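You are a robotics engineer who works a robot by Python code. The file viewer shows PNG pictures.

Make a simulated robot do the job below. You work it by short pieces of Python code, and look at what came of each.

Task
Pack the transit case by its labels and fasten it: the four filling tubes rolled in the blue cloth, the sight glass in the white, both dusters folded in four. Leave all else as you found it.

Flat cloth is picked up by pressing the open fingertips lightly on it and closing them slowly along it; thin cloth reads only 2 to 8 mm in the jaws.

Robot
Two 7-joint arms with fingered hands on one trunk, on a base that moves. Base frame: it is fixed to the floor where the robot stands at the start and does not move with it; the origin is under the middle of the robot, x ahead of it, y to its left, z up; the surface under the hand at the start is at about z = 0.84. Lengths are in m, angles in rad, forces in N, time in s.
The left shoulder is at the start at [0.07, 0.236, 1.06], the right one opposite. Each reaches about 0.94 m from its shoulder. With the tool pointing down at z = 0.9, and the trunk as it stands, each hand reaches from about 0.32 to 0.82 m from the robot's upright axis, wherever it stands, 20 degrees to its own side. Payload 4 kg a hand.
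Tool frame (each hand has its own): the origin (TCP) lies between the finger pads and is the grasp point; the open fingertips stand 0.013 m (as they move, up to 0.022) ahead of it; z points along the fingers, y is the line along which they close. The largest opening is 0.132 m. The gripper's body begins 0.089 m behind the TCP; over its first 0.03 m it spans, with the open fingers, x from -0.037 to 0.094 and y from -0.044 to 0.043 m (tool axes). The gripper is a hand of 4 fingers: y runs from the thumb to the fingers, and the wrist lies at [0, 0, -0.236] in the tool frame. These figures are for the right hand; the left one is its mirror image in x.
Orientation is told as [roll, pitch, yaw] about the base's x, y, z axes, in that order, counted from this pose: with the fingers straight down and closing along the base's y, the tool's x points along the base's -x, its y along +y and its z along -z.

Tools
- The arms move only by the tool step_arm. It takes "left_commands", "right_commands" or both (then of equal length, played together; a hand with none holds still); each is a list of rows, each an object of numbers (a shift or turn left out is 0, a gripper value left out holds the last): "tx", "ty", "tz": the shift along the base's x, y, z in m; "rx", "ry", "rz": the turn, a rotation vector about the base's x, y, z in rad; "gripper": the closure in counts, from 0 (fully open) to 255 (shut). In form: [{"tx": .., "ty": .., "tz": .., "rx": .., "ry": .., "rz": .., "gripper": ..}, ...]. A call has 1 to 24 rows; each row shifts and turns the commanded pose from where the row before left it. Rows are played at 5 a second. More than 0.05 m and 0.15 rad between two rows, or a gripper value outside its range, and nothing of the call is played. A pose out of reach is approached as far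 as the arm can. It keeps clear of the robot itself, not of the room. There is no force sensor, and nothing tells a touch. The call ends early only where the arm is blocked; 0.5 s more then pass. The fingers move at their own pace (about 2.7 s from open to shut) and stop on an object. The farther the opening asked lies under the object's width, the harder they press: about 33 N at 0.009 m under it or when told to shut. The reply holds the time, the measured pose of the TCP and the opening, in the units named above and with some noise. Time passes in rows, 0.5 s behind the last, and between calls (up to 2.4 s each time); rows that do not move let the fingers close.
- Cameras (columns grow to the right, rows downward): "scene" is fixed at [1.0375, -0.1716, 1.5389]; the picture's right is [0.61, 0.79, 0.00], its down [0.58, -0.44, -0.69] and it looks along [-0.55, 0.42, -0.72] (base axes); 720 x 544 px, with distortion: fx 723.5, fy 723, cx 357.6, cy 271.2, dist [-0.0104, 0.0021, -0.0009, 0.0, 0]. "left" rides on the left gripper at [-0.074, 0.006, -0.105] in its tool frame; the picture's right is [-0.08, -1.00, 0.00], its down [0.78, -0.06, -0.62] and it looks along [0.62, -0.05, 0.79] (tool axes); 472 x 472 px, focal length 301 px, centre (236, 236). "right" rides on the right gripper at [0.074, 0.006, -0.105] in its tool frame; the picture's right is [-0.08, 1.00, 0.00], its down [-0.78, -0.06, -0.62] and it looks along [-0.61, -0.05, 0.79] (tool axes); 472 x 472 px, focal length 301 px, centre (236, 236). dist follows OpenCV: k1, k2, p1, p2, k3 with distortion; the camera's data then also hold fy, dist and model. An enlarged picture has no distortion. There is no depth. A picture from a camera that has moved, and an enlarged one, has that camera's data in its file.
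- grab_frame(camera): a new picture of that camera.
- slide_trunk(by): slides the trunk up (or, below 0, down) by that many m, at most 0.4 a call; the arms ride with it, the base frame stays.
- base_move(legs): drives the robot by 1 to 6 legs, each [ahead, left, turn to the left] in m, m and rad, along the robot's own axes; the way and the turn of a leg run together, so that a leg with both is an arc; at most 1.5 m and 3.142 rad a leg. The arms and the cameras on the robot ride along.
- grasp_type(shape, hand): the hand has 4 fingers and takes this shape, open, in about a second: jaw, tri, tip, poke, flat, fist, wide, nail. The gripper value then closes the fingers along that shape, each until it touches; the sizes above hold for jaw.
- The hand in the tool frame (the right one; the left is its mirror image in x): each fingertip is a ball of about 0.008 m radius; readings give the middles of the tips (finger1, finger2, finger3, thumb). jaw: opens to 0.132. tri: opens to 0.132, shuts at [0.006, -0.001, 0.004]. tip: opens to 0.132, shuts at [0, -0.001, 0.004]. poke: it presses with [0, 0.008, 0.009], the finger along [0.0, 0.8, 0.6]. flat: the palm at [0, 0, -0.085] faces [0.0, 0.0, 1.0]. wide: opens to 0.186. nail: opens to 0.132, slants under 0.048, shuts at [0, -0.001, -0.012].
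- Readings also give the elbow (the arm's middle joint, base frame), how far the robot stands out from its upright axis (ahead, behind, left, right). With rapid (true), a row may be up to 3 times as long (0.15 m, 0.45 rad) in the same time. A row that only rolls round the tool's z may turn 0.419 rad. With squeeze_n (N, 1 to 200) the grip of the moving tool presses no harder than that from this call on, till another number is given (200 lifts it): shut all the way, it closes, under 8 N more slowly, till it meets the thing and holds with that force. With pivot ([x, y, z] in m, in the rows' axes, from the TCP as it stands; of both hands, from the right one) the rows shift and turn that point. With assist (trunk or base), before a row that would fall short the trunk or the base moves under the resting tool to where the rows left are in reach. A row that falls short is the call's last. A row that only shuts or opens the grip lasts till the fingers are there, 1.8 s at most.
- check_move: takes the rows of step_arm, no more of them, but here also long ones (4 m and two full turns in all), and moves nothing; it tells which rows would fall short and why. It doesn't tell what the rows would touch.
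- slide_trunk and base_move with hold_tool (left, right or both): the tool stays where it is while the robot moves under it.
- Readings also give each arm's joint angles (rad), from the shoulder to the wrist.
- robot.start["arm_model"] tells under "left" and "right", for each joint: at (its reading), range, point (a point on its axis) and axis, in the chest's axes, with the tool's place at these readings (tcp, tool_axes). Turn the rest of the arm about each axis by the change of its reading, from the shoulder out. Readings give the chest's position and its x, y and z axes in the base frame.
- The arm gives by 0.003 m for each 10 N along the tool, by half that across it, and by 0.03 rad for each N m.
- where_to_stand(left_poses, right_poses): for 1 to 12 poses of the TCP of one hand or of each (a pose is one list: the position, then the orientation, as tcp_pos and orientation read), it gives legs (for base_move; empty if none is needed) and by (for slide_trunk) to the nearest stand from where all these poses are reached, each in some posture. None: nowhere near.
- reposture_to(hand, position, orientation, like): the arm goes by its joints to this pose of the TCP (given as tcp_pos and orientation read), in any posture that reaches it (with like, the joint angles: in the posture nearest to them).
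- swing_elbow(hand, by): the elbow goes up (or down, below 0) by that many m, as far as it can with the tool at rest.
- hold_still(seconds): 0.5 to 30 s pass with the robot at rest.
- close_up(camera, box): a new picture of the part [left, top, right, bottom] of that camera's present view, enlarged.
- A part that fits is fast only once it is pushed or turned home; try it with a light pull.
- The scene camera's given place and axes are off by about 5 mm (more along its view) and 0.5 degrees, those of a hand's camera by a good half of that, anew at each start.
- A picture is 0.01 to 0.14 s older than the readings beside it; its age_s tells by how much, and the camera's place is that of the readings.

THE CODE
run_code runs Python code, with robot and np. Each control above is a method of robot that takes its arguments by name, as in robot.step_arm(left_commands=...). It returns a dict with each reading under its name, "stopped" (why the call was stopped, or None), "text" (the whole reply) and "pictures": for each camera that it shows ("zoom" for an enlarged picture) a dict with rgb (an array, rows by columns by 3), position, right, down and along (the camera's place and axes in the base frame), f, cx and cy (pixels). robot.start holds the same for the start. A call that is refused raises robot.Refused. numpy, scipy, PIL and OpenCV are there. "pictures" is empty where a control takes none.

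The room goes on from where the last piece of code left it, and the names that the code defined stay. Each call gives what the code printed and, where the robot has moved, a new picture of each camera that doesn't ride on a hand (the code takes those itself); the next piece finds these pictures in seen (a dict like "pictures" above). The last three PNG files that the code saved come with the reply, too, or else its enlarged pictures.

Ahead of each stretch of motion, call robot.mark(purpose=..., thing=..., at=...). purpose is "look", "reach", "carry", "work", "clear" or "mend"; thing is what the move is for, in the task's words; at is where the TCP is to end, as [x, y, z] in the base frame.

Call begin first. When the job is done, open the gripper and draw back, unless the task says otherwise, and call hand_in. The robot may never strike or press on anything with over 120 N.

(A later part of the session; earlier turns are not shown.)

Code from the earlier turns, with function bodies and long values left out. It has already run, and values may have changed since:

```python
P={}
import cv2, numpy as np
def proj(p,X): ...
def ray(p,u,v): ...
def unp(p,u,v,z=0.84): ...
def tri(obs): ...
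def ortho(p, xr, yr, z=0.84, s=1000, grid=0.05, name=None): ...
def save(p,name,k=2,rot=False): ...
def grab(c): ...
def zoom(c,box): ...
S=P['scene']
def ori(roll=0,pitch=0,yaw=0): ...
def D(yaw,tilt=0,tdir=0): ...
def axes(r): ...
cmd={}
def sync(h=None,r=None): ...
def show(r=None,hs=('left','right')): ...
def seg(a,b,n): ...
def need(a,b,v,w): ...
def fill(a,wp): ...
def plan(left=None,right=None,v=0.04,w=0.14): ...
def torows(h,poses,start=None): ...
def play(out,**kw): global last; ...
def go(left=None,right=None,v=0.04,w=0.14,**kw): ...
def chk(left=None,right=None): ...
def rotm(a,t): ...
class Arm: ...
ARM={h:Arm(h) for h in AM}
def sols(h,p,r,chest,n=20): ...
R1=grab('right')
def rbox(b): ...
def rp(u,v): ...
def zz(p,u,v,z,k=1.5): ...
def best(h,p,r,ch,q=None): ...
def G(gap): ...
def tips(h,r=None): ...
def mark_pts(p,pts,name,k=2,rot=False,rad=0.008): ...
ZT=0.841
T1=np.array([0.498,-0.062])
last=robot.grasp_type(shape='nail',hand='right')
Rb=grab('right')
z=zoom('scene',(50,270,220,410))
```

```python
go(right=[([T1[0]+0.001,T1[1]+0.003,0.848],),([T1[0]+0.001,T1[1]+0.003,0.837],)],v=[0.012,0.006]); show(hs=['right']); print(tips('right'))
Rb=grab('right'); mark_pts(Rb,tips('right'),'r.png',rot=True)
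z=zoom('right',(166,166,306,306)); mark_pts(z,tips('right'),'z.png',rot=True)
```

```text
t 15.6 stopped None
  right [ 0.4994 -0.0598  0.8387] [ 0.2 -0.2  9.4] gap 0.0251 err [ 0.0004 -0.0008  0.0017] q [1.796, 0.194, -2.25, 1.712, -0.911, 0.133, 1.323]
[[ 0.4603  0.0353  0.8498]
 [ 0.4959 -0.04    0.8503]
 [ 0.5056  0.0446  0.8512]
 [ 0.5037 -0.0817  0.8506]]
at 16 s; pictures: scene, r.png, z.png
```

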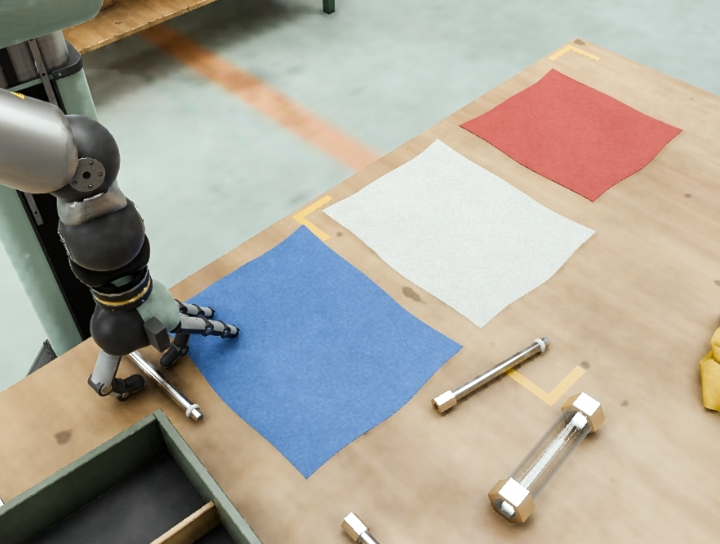

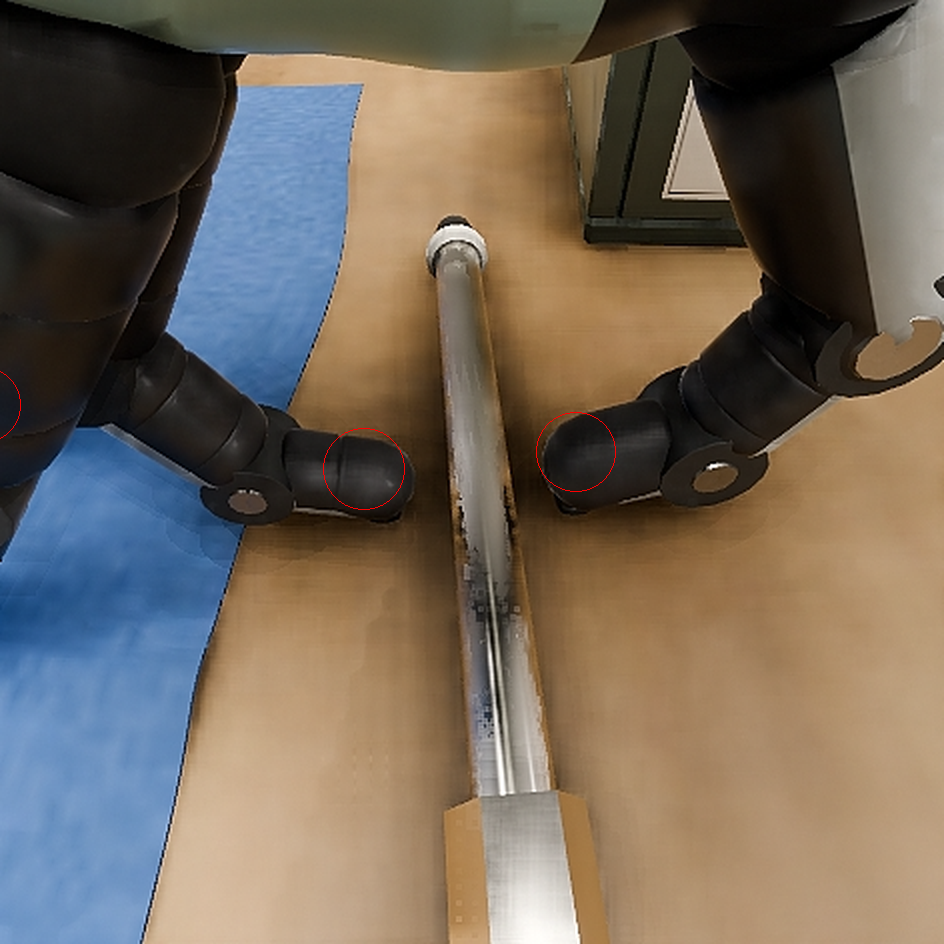

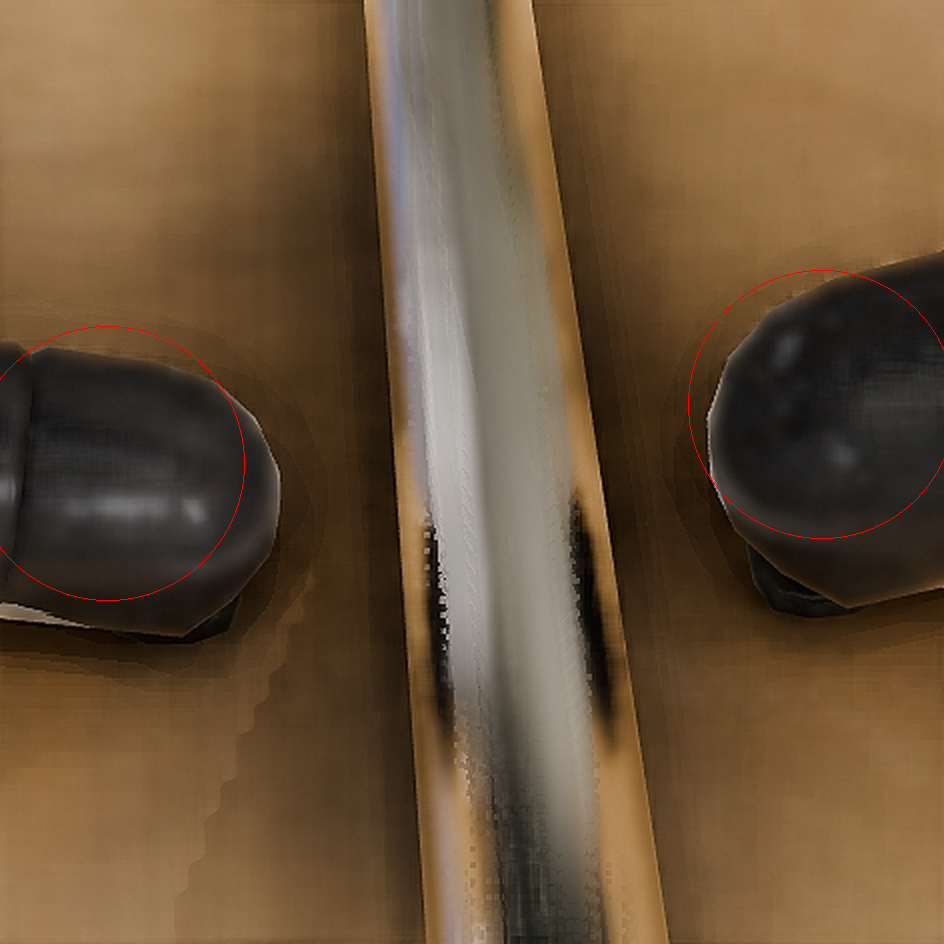

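```python
go(right=[(None,None,255)],squeeze_n=5); show(hs=['right']); print(tips('right')[[1,3]])
z=zoom('right',(166,166,306,306)); mark_pts(z,tips('right'),'z.png',rot=True)
robot.mark(purpose='carry',thing='filling tube 1',at=[0.635,0.125,0.86])
p=cmd['right'][0]
go(right=[(p+[0,0,0.032],)],v=0.008); show(hs=['right']); print(last['right_fingertips'])
Rb=grab('right'); mark_pts(Rb,tips('right'),'r.png',rot=True)
```

```text
t 17.1 stopped None
  right [ 0.4976 -0.0597  0.8386] [ 0.7 -0.2  9.6] gap 0.0069 err [-0.0014 -0.0007  0.0016] q [1.798, 0.199, -2.248, 1.714, -0.906, 0.134, 1.319]
[[ 0.496  -0.05    0.8496]
 [ 0.4997 -0.0744  0.8507]]
t 18.4 stopped None
  right [ 0.4973 -0.0617  0.8731] [ 0.1 -0.2  9.5] gap 0.0069 err [-0.0017 -0.0027  0.0041] q [1.871, 0.215, -2.227, 1.765, -0.937, 0.176, 1.347]
[[0.0233, 0.0918, -0.0037], [-0.0001, 0.01, -0.0109], [-0.0231, 0.0909, -0.0032], [0.0003, -0.0147, -0.0123]]
at 18 s; pictures: scene, z.png, r.png
```

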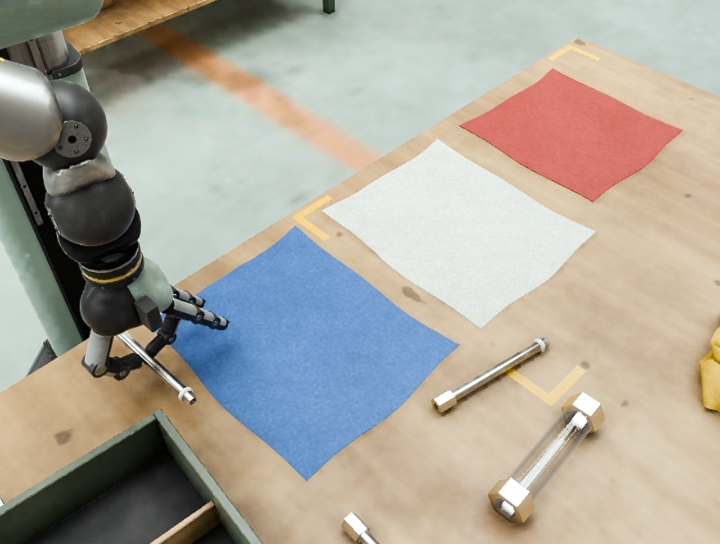

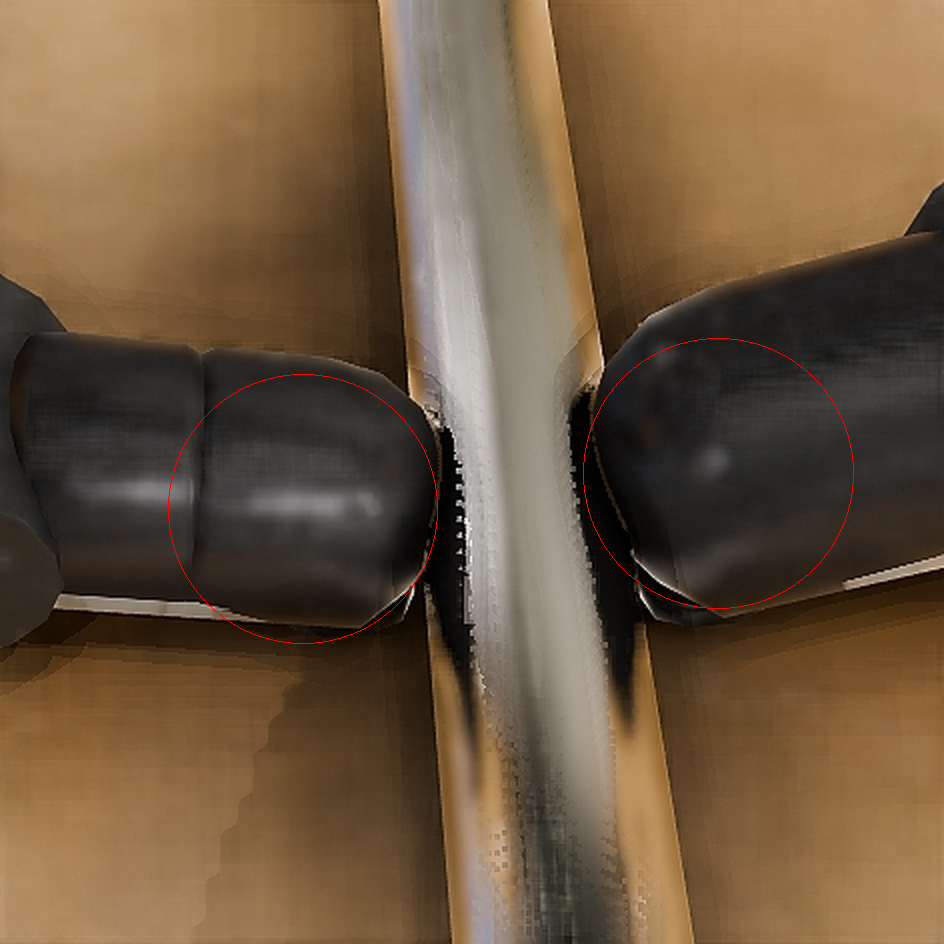

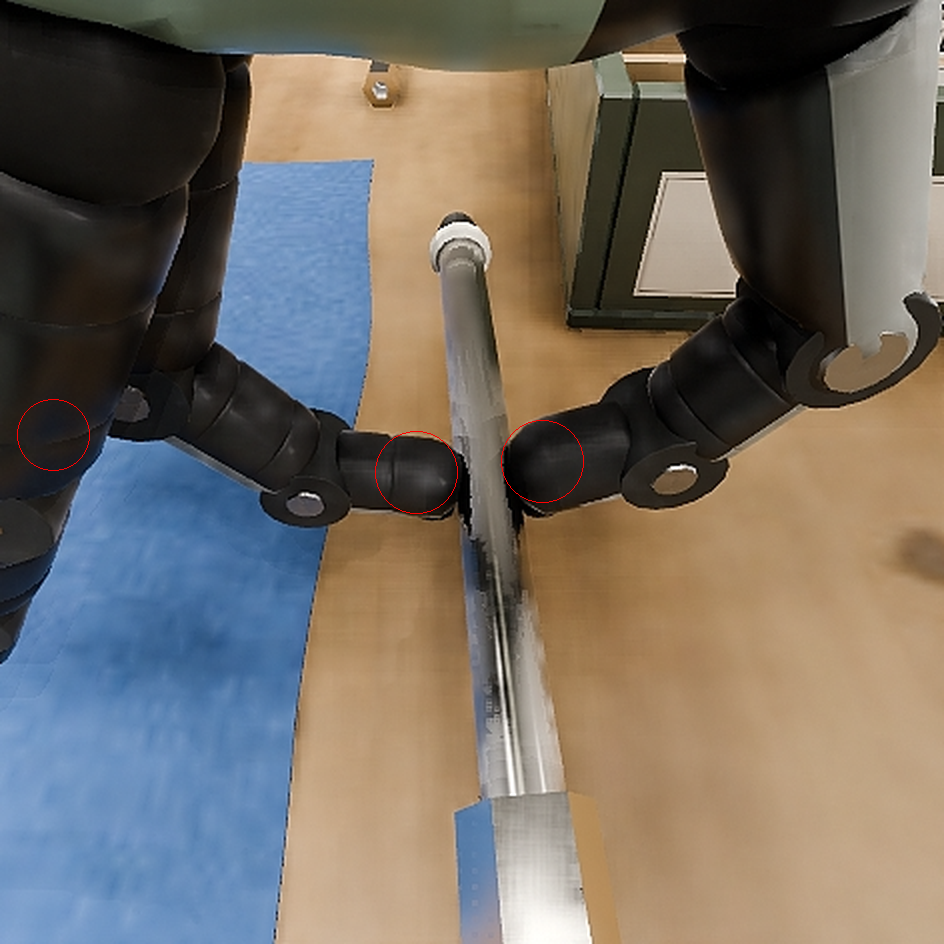

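```python
def cmask(rgb,col):
    r,g,b=[rgb[...,i].astype(int) for i in range(3)]
    if col=='blue': m=(b>r+35)&(b>g+12)
    if col=='red': m=(r>g+55)&(r>b+55)&(abs(g-b)<30)
    if col=='yellow': m=(r>b+75)&(g>b+55)&(r-g<60)
    if col=='white': m=(abs(r-b)<16)&(r>195)&(g>195)
    return m.astype(np.uint8)
def outline(p,col,z=None,xr=(0.25,1.15),yr=(-0.6,1.0)):
    z=ZT+0.001 if z is None else z
    im=ortho(p,xr,yr,z=z,s=1000,grid=0); m=cv2.morphologyEx(cmask(im,col),cv2.MORPH_OPEN,np.ones((3,3),np.uint8))
    cs,_=cv2.findContours(m,cv2.RETR_EXTERNAL,cv2.CHAIN_APPROX_NONE); c=max(cs,key=cv2.contourArea)[:,0]
    return np.stack([xr[1]-(c[:,1]+.5)/1000,yr[1]-(c[:,0]+.5)/1000],1)
def corners(o,ang=5):
    out=[]
    for a in (45,135,225,315):
        d=np.array([np.cos(np.radians(a+ang)),np.sin(np.radians(a+ang))]); out.append(o[np.argmax(o@d)])
    return np.array(out)   # far-left, near-left, near-right, far-right
S1=grab('scene'); print(corners(outline(S1,'blue'))); print(corners(outline(S,'blue')))
sync('right')
go(right=[([0.485,-0.02,0.925],D(35)),([0.44,0.085,0.93],D(95,6,180))],v=0.03,w=0.12); show(hs=['right'])
last=robot.base_move(legs=[[0.18,0.02,0]]); sync(); show(); print(last['robot x, y, heading'],last['stands out'])
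Rb=grab('right'); save(Rb,'r.png',rot=True)
```

```text
[[ 0.6825  0.2525]
 [ 0.3885  0.2145]
 [ 0.4705 -0.0235]
 [ 0.7175  0.0065]]
[[ 0.6875  0.2545]
 [ 0.3925  0.2225]
 [ 0.4205 -0.0225]
 [ 0.7155  0.0075]]
t 21.5 stopped None
  right [0.4417 0.0862 0.9275] [ 5.9 -0.7 95. ] gap 0.0069 err [ 0.0017  0.0012 -0.0025] q [2.021, -0.159, -2.182, 1.634, -0.831, 0.499, 0.154]
t 23.7 stopped None
  left [0.609  0.3401 1.2709] [-0.1  0.1  0.2] gap 0.1317 err [0. 0. 0.] q [-0.145, 2.557, 0.534, 1.862, -1.405, 0.986, -2.396]
  right [0.6198 0.1082 0.9263] [ 6.  -0.5 95. ] gap 0.0069 err [0. 0. 0.] q [2.021, -0.162, -2.18, 1.634, -0.834, 0.501, 0.159]
[0.177, 0.0185, 0.001] [0.531, 0.288, 0.499, 0.3]
at 24 s; pictures: scene, r.png
```

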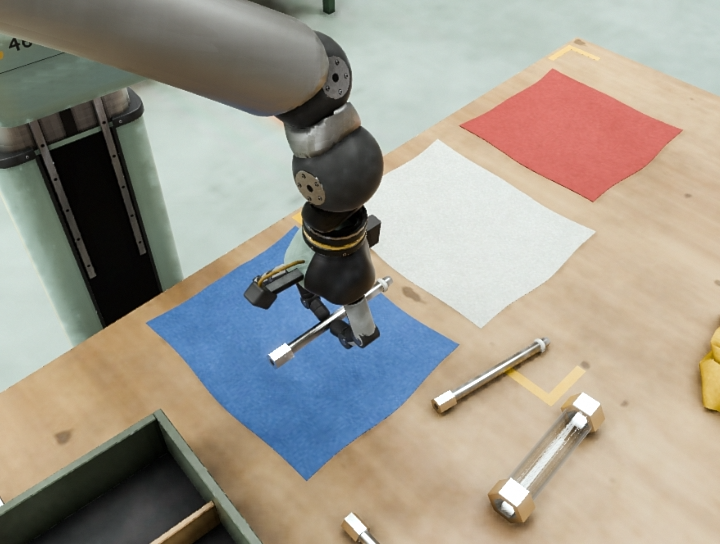

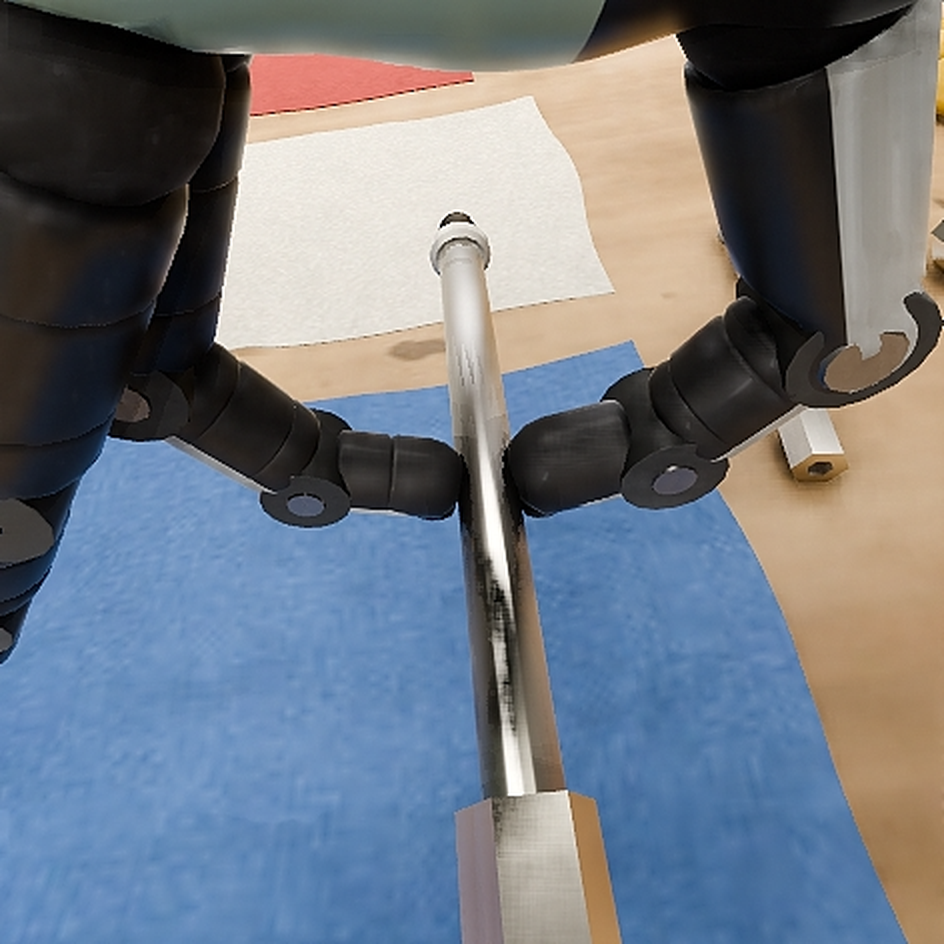

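```python
def at(P,r,off): return np.array(P,float)-axes(r)@np.array(off,float)
NAIL=[0,-0.0023,-0.0115]
print([k for k in robot.grab_frame(camera='scene')])
S1=grab('scene'); o=outline(S1,'blue'); print(corners(o))
a=np.radians(7.5); ub=np.array([np.cos(a),np.sin(a),0]); vb=np.array([-np.sin(a),np.cos(a),0])
B1=np.array([0.608,0.117,0.855])
r=D(97.5,5,187.5); p=at(B1-0.004*vb,r,NAIL)
robot.mark(purpose='carry',thing='filling tube 1',at=p.tolist())
go(right=[(p+[0,0,0.015],r),(p,)],v=[0.025,0.008]); show(hs=['right']); print(tips('right'))
go(right=[(None,None,G(0.026))]); show(hs=['right']); print(tips('right'))
robot.mark(purpose='clear',thing='filling tube 1',at=(p+[0,0,0.06]).tolist())
go(right=[(p+[0,0,0.06],)],v=0.02); show(hs=['right'])
Rb=grab('right'); save(Rb,'r.png',rot=True)
```

```text
['stopped', 'text', 'taken', 'pictures']
[[ 0.6825  0.2525]
 [ 0.3885  0.2145]
 [ 0.4225 -0.0315]
 [ 0.7175  0.0065]]
t 25.2 stopped None
  right [0.6053 0.1122 0.8451] [ 4.7 -0.1 97.6] gap 0.0069 err [ 0.     -0.0004  0.0014] q [1.765, -0.175, -2.14, 1.559, -0.965, 0.279, 0.037]
[[0.518  0.077  0.8563]
 [0.5963 0.1111 0.8568]
 [0.5127 0.1231 0.8558]
 [0.6209 0.114  0.8562]]
t 26.9 stopped None
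  right [0.6054 0.1122 0.8453] [ 4.7 -0.1 97.6] gap 0.0252 err [ 0.0001 -0.0004  0.0016] q [1.766, -0.175, -2.14, 1.559, -0.965, 0.279, 0.038]
[[0.509  0.0759 0.8644]
 [0.5851 0.1098 0.8572]
 [0.5074 0.1222 0.8616]
 [0.6291 0.1157 0.8549]]
t 28.0 stopped None
  right [0.6022 0.1141 0.906 ] [ 4.7 -0.1 97.6] gap 0.0252 err [-0.0031  0.0015  0.0023] q [1.871, -0.134, -2.047, 1.627, -1.031, 0.349, 0.063]
at 28 s; pictures: scene, r.png
```

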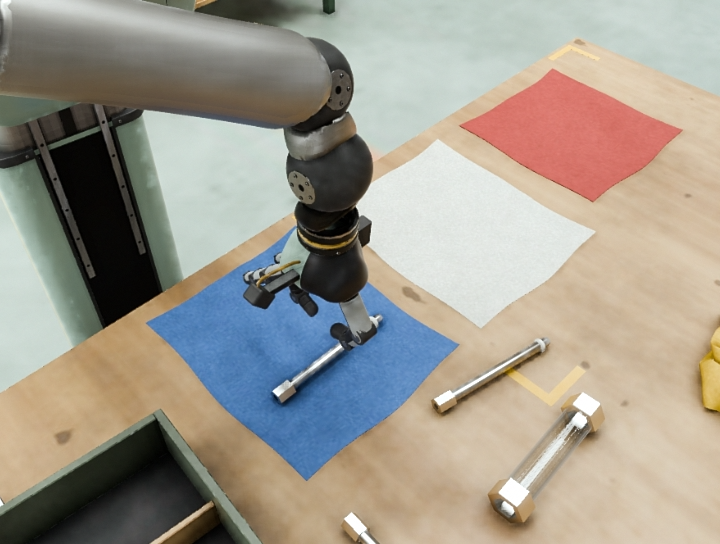

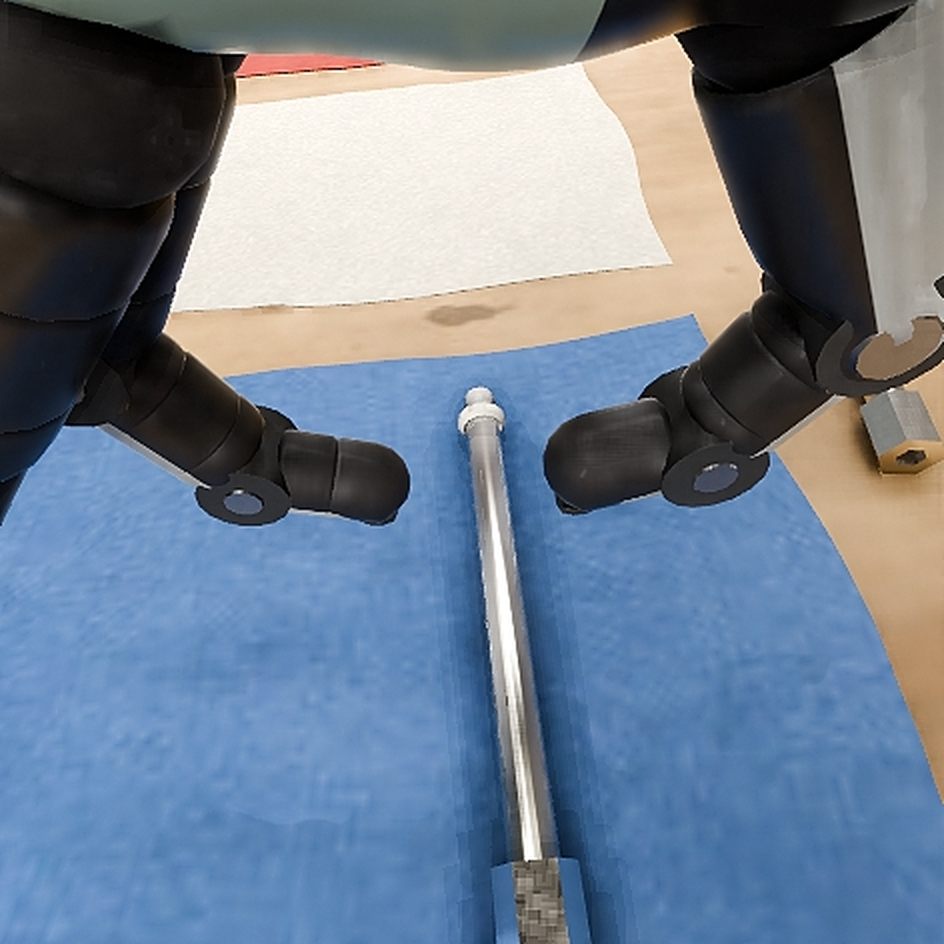

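```python
print([unp(R1,*rp(u,v),0.85) for u,v in((886,662),(943,657))])
T4=np.array([0.506,-0.487])
wp=[([0.54,0.02,0.945],D(95,10,0)),([0.515,-0.30,0.945],D(92,10,0)),([*T4,0.895],D(90))]
r=chk(right=wp)
if 'every row' in r['text']:
    robot.mark(purpose='reach',thing='filling tube 2',at=[*T4,0.838])
    go(right=wp,v=0.045); show(hs=['right'])
    Rb=grab('right'); save(Rb,'r.png',rot=True)
    ortho(Rb,(0.42,0.62),(-0.62,-0.36),z=ZT+.009,s=3500,grid=0.02,name='a.png');
```

```text
[array([ 0.5059, -0.4085,  0.85  ]), array([ 0.5062, -0.4628,  0.85  ])]
right hand would fall short: row 2, 3 (row 2: joint 4, 5 at its end (1 is at the shoulder); short by 0.186 m and 0.017 rad; another posture of the arm reaches the last pose; with assist the robot looks for a place from which the rows are in reach)
right fingertips at the last pose, as now bent (base frame): [[0.403, -0.51, 0.907], [0.484, -0.487, 0.906], [0.404, -0.464, 0.906], [0.528, -0.487, 0.908]]
at 28 s; pictures: scene
```

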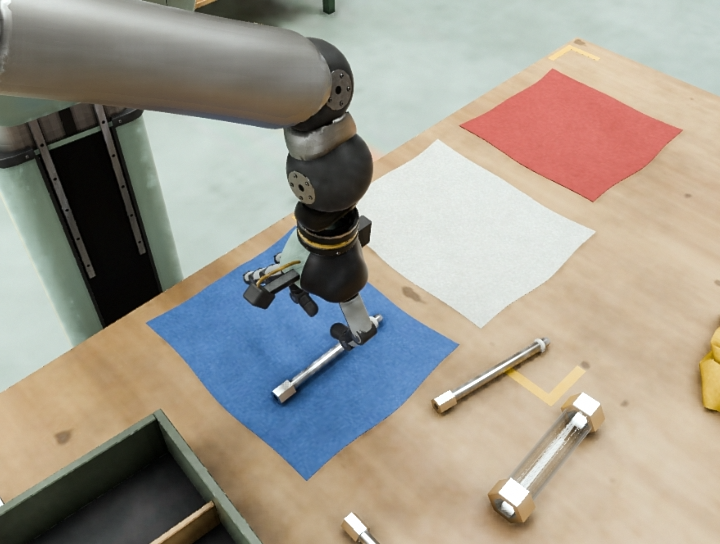

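```python
for xm,tilt in ((0.60,0),(0.62,0),(0.58,0)):
    wp=[([0.60,0.02,0.95],D(95,tilt,0)),([xm,-0.25,0.955],D(93,tilt,0)),([0.56,-0.44,0.945],D(90)),([*T4,0.895],D(90))]
    r=chk(right=wp)
    if 'every row' in r['text']: break
if 'every row' in r['text']:
    robot.mark(purpose='reach',thing='filling tube 2',at=[*T4,0.838])
    go(right=wp,v=0.045); show(hs=['right'])
    Rb=grab('right'); save(Rb,'r.png',rot=True)
    ortho(Rb,(0.42,0.62),(-0.62,-0.36),z=ZT+.009,s=3500,grid=0.02,name='a.png');
```

```text
right hand would fall short: row 4 (row 4: joint 3, 5 at its end (1 is at the shoulder); short by 0.088 m and 0.0 rad; another posture of the arm reaches the last pose; with assist the robot looks for a place from which the rows are in reach)
right fingertips at the last pose, as now bent (base frame): [[0.403, -0.51, 0.907], [0.484, -0.487, 0.906], [0.404, -0.464, 0.906], [0.528, -0.487, 0.908]]
right hand would fall short: row 4 (row 4: joint 3, 5 at its end (1 is at the shoulder); short by 0.088 m and 0.0 rad; another posture of the arm reaches the last pose; with assist the robot looks for a place from which the rows are in reach)
right fingertips at the last pose, as now bent (base frame): [[0.403, -0.51, 0.907], [0.484, -0.487, 0.906], [0.404, -0.464, 0.906], [0.528, -0.487, 0.908]]
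right hand would fall short: row 4 (row 4: joint 3, 5 at its end (1 is at the shoulder); short by 0.088 m and 0.0 rad; another posture of the arm reaches the last pose; with assist the robot looks for a place from which the rows are in reach)
right fingertips at the last pose, as now bent (base frame): [[0.403, -0.51, 0.907], [0.484, -0.487, 0.906], [0.404, -0.464, 0.906], [0.528, -0.487, 0.908]]
at 28 s; pictures: scene
```

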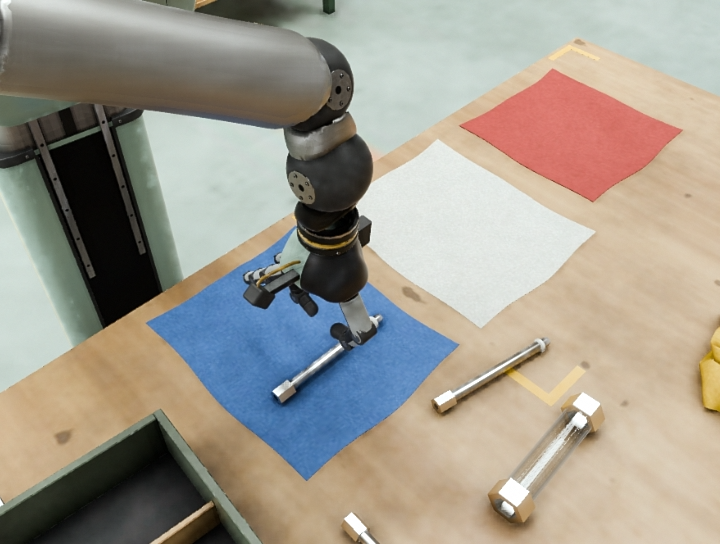

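```python
import io,contextlib
def ok(left=None,right=None):
    with contextlib.redirect_stdout(io.StringIO()): r=chk(left,right)
    return 'every row' in r['text'] or r['text'].split('\n')[0][:150]
def dz(wp,d): return [(np.array(w[0],float)+d,)+tuple(w[1:]) for w in wp]
wp=[([0.60,0.02,0.95],D(95)),([0.58,-0.25,0.955],D(93)),([0.55,-0.44,0.945],D(90)),([*T4,0.895],D(90)),([*T4,0.838],D(90)),([*T4,0.895],D(90)),([0.55,-0.44,0.945],D(90)),([0.58,-0.25,0.955],D(93)),([0.60,0.02,0.95],D(95)),([0.59,0.12,0.86],D(97))]
for d in (0,0.04,0.07,0.10,0.14): print(d,ok(right=dz(wp,[0,0,-d])))
ch=np.array(last['chest position'])
for q in sols('right',[*T4,0.84],D(90),ch): print(q.round(2),ARM['right'].margin(q).min().round(2),ARM['right'].fk(q)[2][3]+ch)
```

```text
0 right hand would fall short: row 3, 4, 5, 9, 10 (row 3: joint 3, 5 at its end (1 is at the shoulder); short by 0.019 m and 0.0 rad; another posture of
0.04 True
0.07 True
0.1 True
0.14 True
[ 1.67  0.02  2.03  2.01  1.11 -0.09 -0.42] 0.36 [ 0.5962 -0.2525  1.2815]
[-0.54  2.15 -0.39  2.05 -0.49  0.07 -1.  ] 0.42 [ 0.3658 -0.5139  1.3988]
[ 1.14  1.64 -1.53  2.   -1.2  -0.13 -1.24] 0.26 [ 0.2562 -0.5645  1.2579]
[ 0.75  1.65 -1.17  2.   -1.17 -0.12 -1.23] 0.3 [ 0.2599 -0.5643  1.2667]
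[-0.76  1.41  0.51  1.97 -1.39 -0.21 -1.29] 0.08 [ 0.241  -0.5608  1.21  ]
at 28 s; pictures: scene
```

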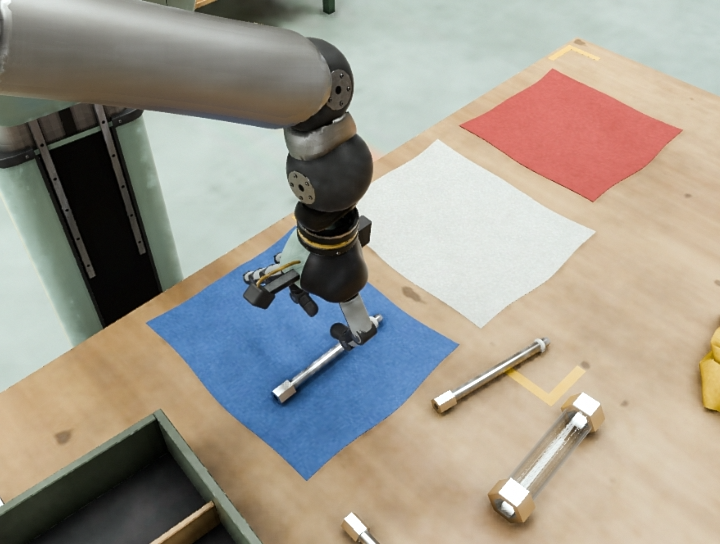

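```python
robot.mark(purpose='reach',thing='filling tube 2',at=[*T4,0.838])
last=robot.slide_trunk(by=0.06); sync(); show()
wp=[([0.57,-0.25,0.955],D(93)),([0.54,-0.43,0.945],D(90)),([*T4,0.895],D(90))]
k=ok(right=wp); print(k)
if k is True:
    go(right=wp,v=0.045); show(hs=['right'])
    Rb=grab('right'); save(Rb,'r.png',rot=True)
    ortho(Rb,(0.42,0.62),(-0.62,-0.36),z=ZT+.009,s=3500,grid=0.02,name='a.png');
```

```text
t 29.3 stopped None
  left [0.6088 0.3408 1.3304] [-0.1  0.1  0.2] gap 0.1317 err [0. 0. 0.] q [-0.148, 2.557, 0.538, 1.861, -1.407, 0.986, -2.398]
  right [0.6032 0.1144 0.9652] [ 5.   0.1 97.6] gap 0.0252 err [0. 0. 0.] q [1.876, -0.14, -2.054, 1.625, -1.023, 0.358, 0.065]
True
t 33.2 stopped None
  right [ 0.5073 -0.4917  0.8938] [ 0.  -0.3 89.8] gap 0.0252 err [ 0.0013 -0.0047 -0.0012] q [1.772, 1.66, -2.136, 1.97, -1.236, -0.152, -1.278]
at 33 s; pictures: scene, r.png, a.png
```

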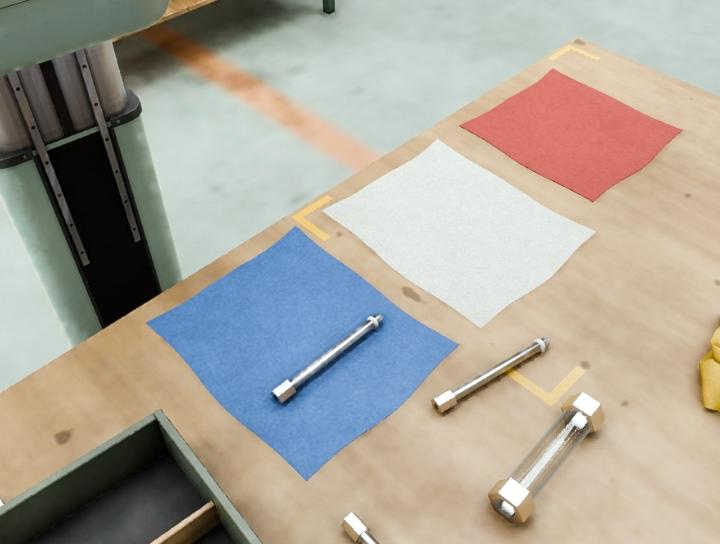

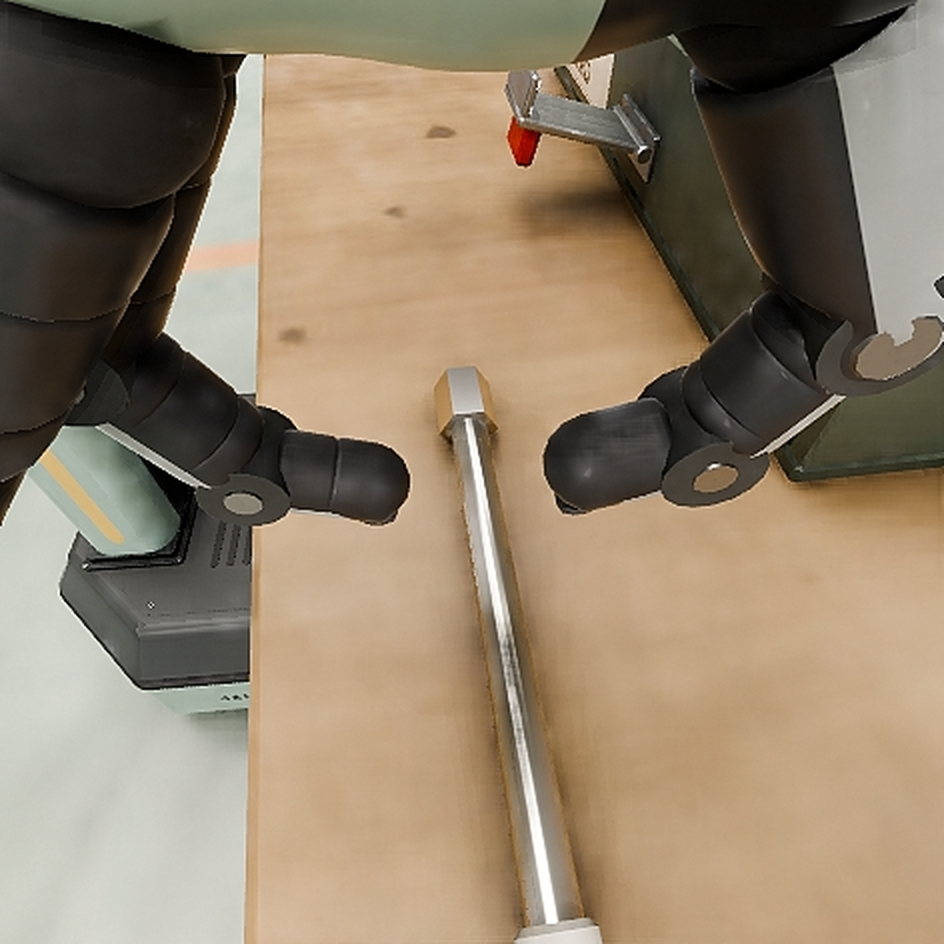

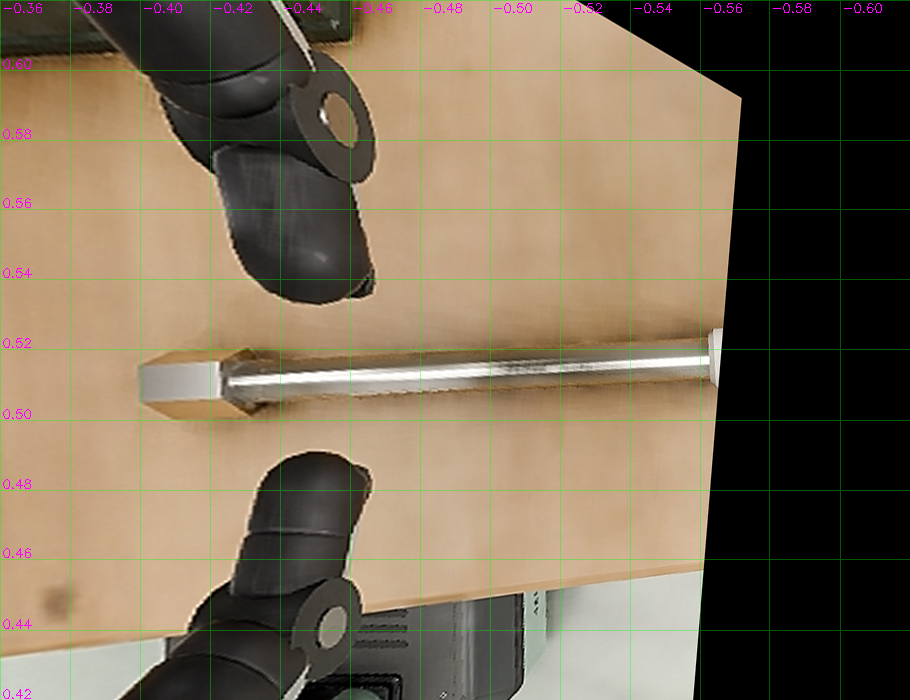

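```python
Zl2=zoom('right',rbox((480,40,690,250))); save(Zl2,'latch2.png',rot=True)
# camera mounting in the tool frame, from the first pictures
CM={}
for h,p in (('right',P['right']),('left',P['left'])):
    A=axes(ori(*robot.start[h+'_orientation'])); CM[h]=(A.T@(p['position']-np.array(robot.start[h+'_tcp_pos'])),A.T@np.array([p['right'],p['down'],p['along']]).T)
print(CM)
def tcp_now(h):
    p=grab(h); A=np.array([p['right'],p['down'],p['along']]).T@np.linalg.inv(CM[h][1]); return p['position']-A@CM[h][0]
print(tcp_now('right')-cmd['right'][0])
def nailpick(h,P,yaw,z=0.837):
    r=D(yaw); p=at([P[0],P[1],0],r,NAIL); p[2]=z
    go(**{h:[(p+[0,0,0.013],r),(p,)]},v=[0.02,0.007]); show(hs=[h]); print(tips(h)[[1,3]])
    go(**{h:[(None,None,255)]},squeeze_n=5); show(hs=[h]); print(tips(h)[[1,3]])
    return p
p=nailpick('right',(0.514,-0.489),92.9)
robot.mark(purpose='carry',thing='filling tube 2',at=[0.587,0.115,0.86])
go(right=[(p+[0,0,0.032],)],v=0.008); show(hs=['right'])
Rb=grab('right'); save(Rb,'r.png',rot=True)
z=zoom('scene',(240,290,420,426)); ortho(z,(0.52,0.72),(-0.01,0.25),z=ZT+.010,s=3500,grid=0.02,name='a.png');
```

```text
{'right': (array([ 0.0742,  0.004 , -0.1048]), array([[-0.0771, -0.7855, -0.6142],
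       [ 0.9971, -0.0595, -0.049 ],
       [ 0.0019, -0.6161,  0.7876]])), 'left': (array([-0.0749,  0.006 , -0.1049]), array([[-0.0767,  0.7847,  0.6151],
       [-0.997 , -0.0609, -0.0466],
       [ 0.001 , -0.617 ,  0.787 ]]))}
[-0.0008 -0.0035 -0.0014]
t 34.5 stopped None
  right [ 0.5111 -0.4928  0.8362] [ 0.2 -0.3 92.6] gap 0.0258 err [-0.0006 -0.0037 -0.0008] q [1.646, 1.55, -2.225, 1.868, -1.012, -0.157, -1.342]
[[ 0.4899 -0.4943  0.8468]
 [ 0.5333 -0.4916  0.8493]]
t 35.3 stopped None
  right [ 0.5108 -0.4928  0.8362] [ 0.2 -0.3 92.5] gap 0.0119 err [-0.0009 -0.0037 -0.0008] q [1.646, 1.552, -2.225, 1.869, -1.012, -0.157, -1.344]
[[ 0.499  -0.4929  0.8468]
 [ 0.528  -0.492   0.8486]]
t 37.4 stopped None
  right [ 0.5116 -0.4897  0.8696] [ 0.2 -0.3 92.5] gap 0.0076 err [-0.0001 -0.0006  0.0006] q [1.689, 1.604, -2.15, 1.925, -1.138, -0.157, -1.325]
at 37 s; pictures: scene, latch2.png, r.png, a.png
```

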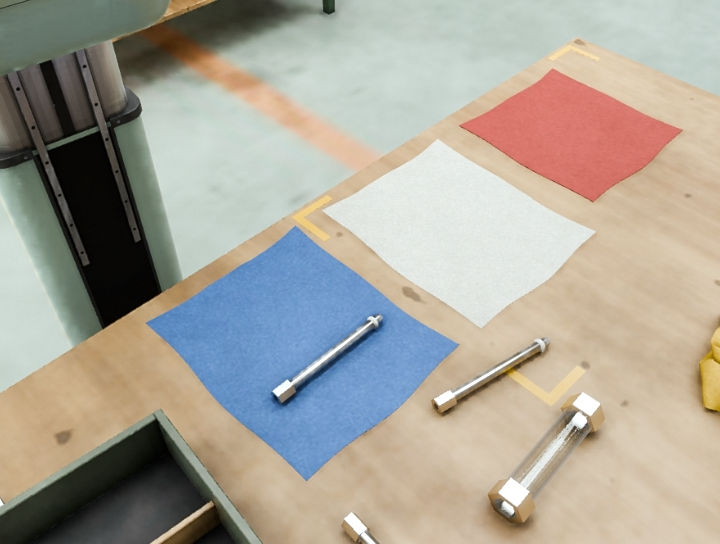

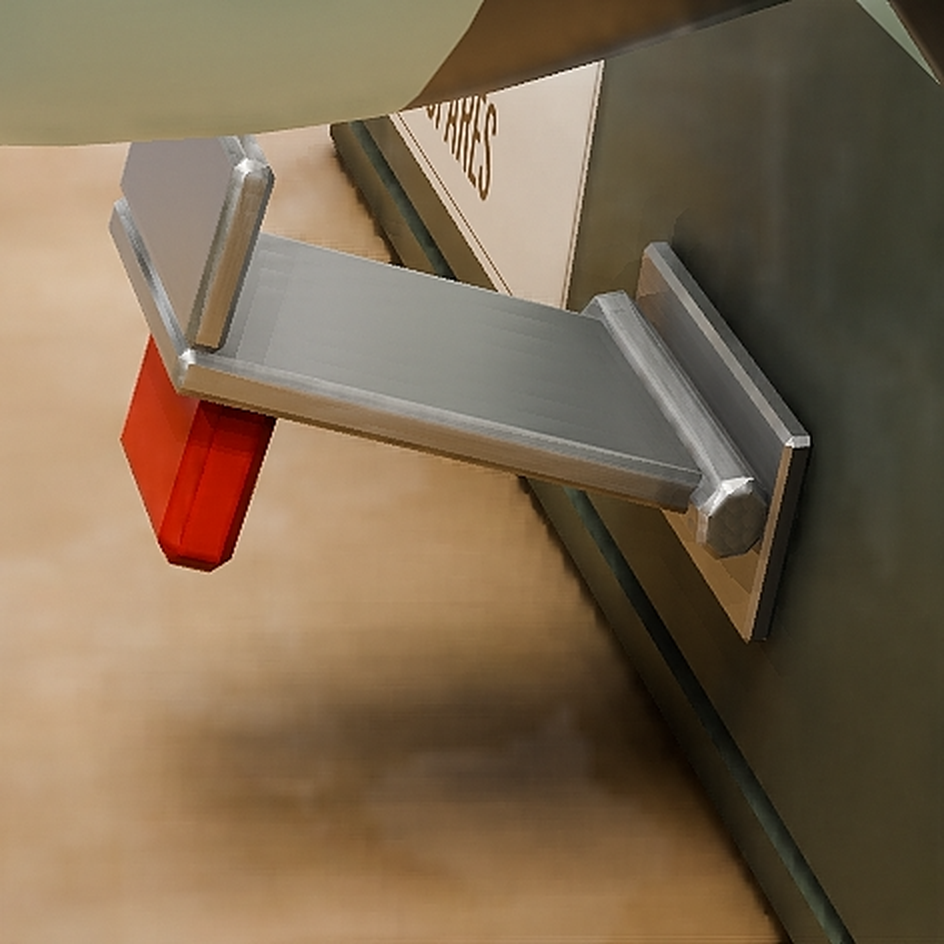

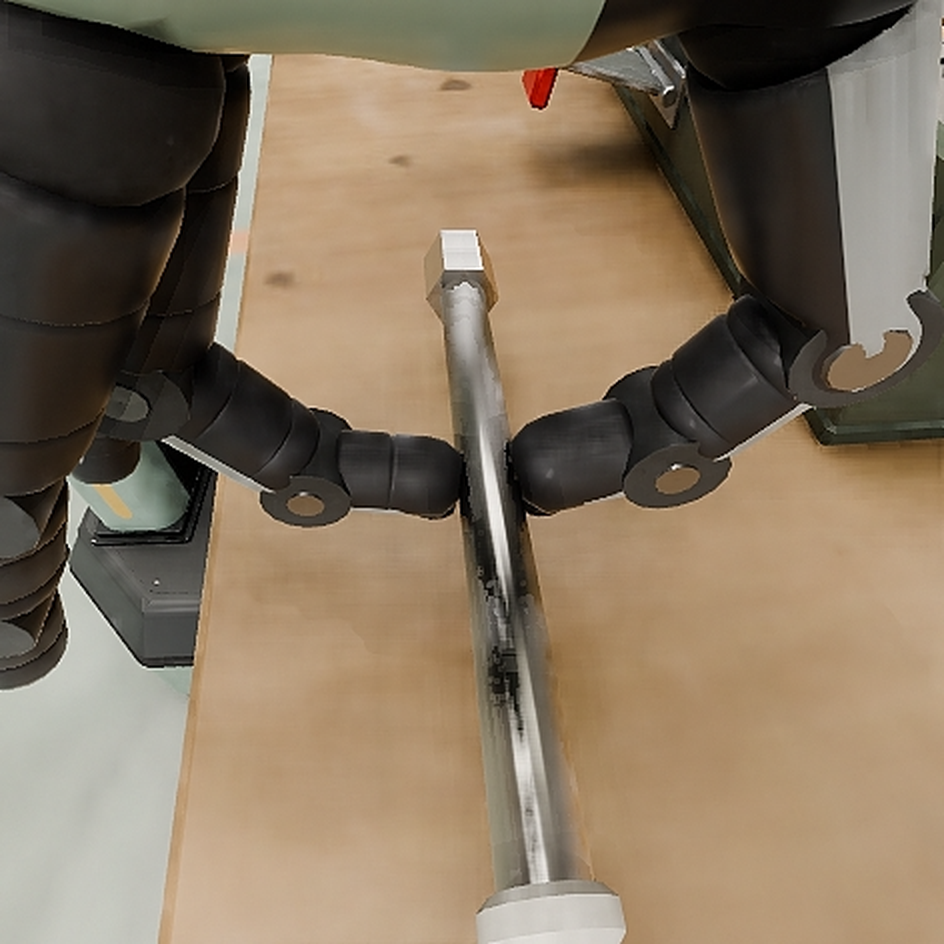

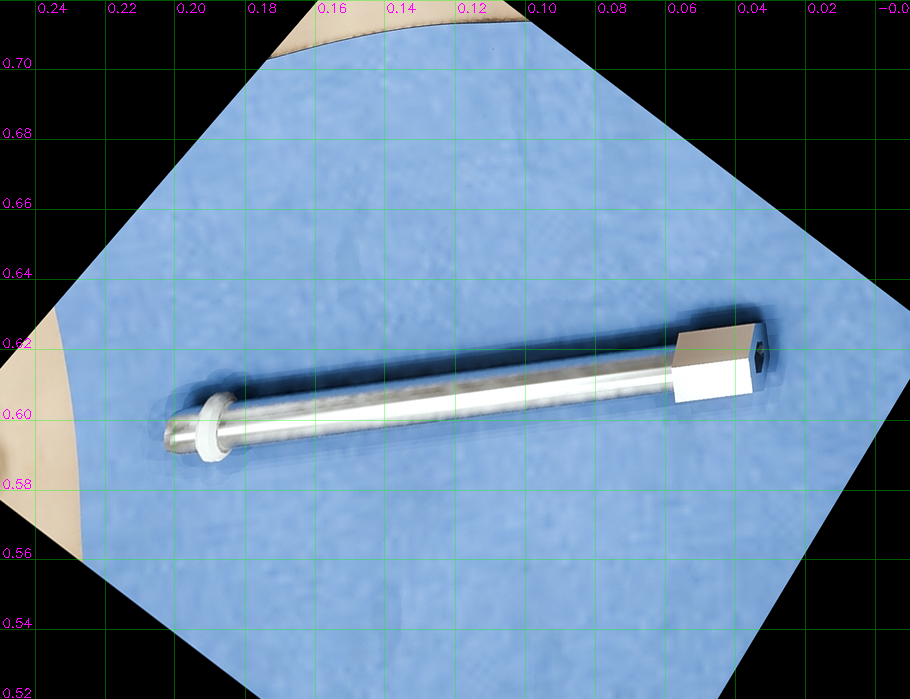

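```python
T3=np.array([0.740,0.252])
ch=np.array(last['chest position']); ql,m=best('left',[*T3,0.99],D(85.5),ch); print(ql,m)
robot.mark(purpose='reach',thing='filling tube 3',at=[*T3,0.837])
last=robot.grasp_type(shape='nail',hand='left')
last=robot.reposture_to(hand='left',position=[0.735,0.29,0.99],orientation=[0,0,float(np.radians(85.5))],like=ql.tolist()); sync('left'); cmd['left'][2]=0; show()
B2=np.array([0.607,0.1175,0.867])-0.0215*ub
r=D(97.5); p2=at(B2,r,NAIL)
wr=[([0.53,-0.45,0.935],D(93)),([0.57,-0.25,0.955],D(94)),([0.585,0.03,0.95],D(97)),(p2+[0,0,0.03],r)]
wl=[([0.737,0.28,0.975],None,G(0.11)),([0.738,0.265,0.95],None,G(0.07)),([0.738,0.255,0.915],None,G(0.03)),([0.738,0.252,0.895],D(85.5),G(0.025))]
print(ok(wl,wr))
```

```text
[ 1.8237  0.6326 -2.0336  1.6235 -1.2501  0.1897 -0.6757] 0.2159430126639892
t 44.0 stopped None
  left [0.7346 0.2909 0.9892] [ 0.2  0.1 85.4] gap 0.1318 err [0. 0. 0.] q [1.822, 0.728, -2.009, 1.649, -1.29, 0.166, -0.749]
  right [ 0.5111 -0.4896  0.8693] [ 0.2 -0.3 92.5] gap 0.0076 err [-0.0006 -0.0005  0.0003] q [1.691, 1.607, -2.152, 1.93, -1.138, -0.159, -1.326]
True
at 44 s; pictures: scene
```

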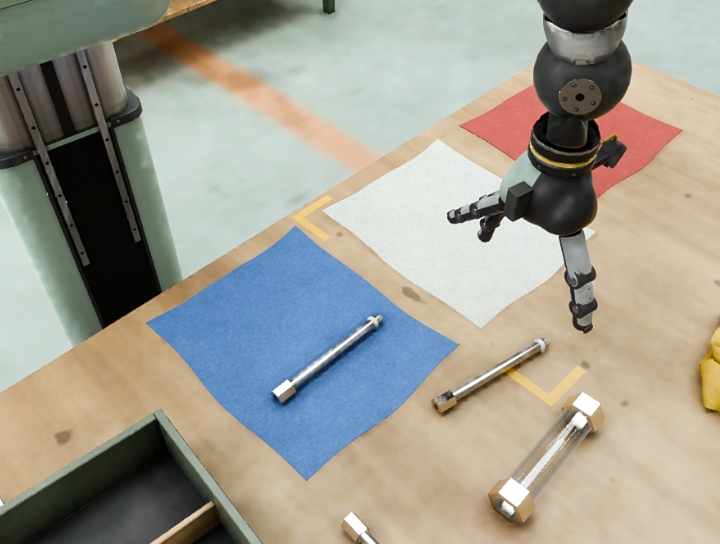

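```python
robot.mark(purpose='carry',thing='filling tube 2',at=p2.tolist())
go(wl,wr,v=0.04); show()
Rb=grab('right'); save(Rb,'r.png',rot=True)
Lb=grab('left'); ortho(Lb,(0.66,0.82),(0.14,0.36),z=ZT+.007,s=3500,grid=0.02,name='a.png');
print('t1 in right cam',tips('right')[[1,3]])
```

```text
t 49.0 stopped None
  left [0.7385 0.2511 0.8935] [-0.4 -0.1 85.4] gap 0.025 err [ 0.0005 -0.0009 -0.0015] q [1.63, 0.611, -2.026, 1.557, -1.145, 0.044, -0.705]
  right [0.5829 0.1143 0.8848] [-0.2 -0.1 97.5] gap 0.0073 err [-0.0005 -0.0001 -0.0007] q [1.574, -0.112, -1.969, 1.62, -1.173, -0.023, 0.03]
t1 in right cam [[0.5724 0.1131 0.8966]
 [0.5981 0.1168 0.8978]]
at 49 s; pictures: scene, r.png, a.png
```

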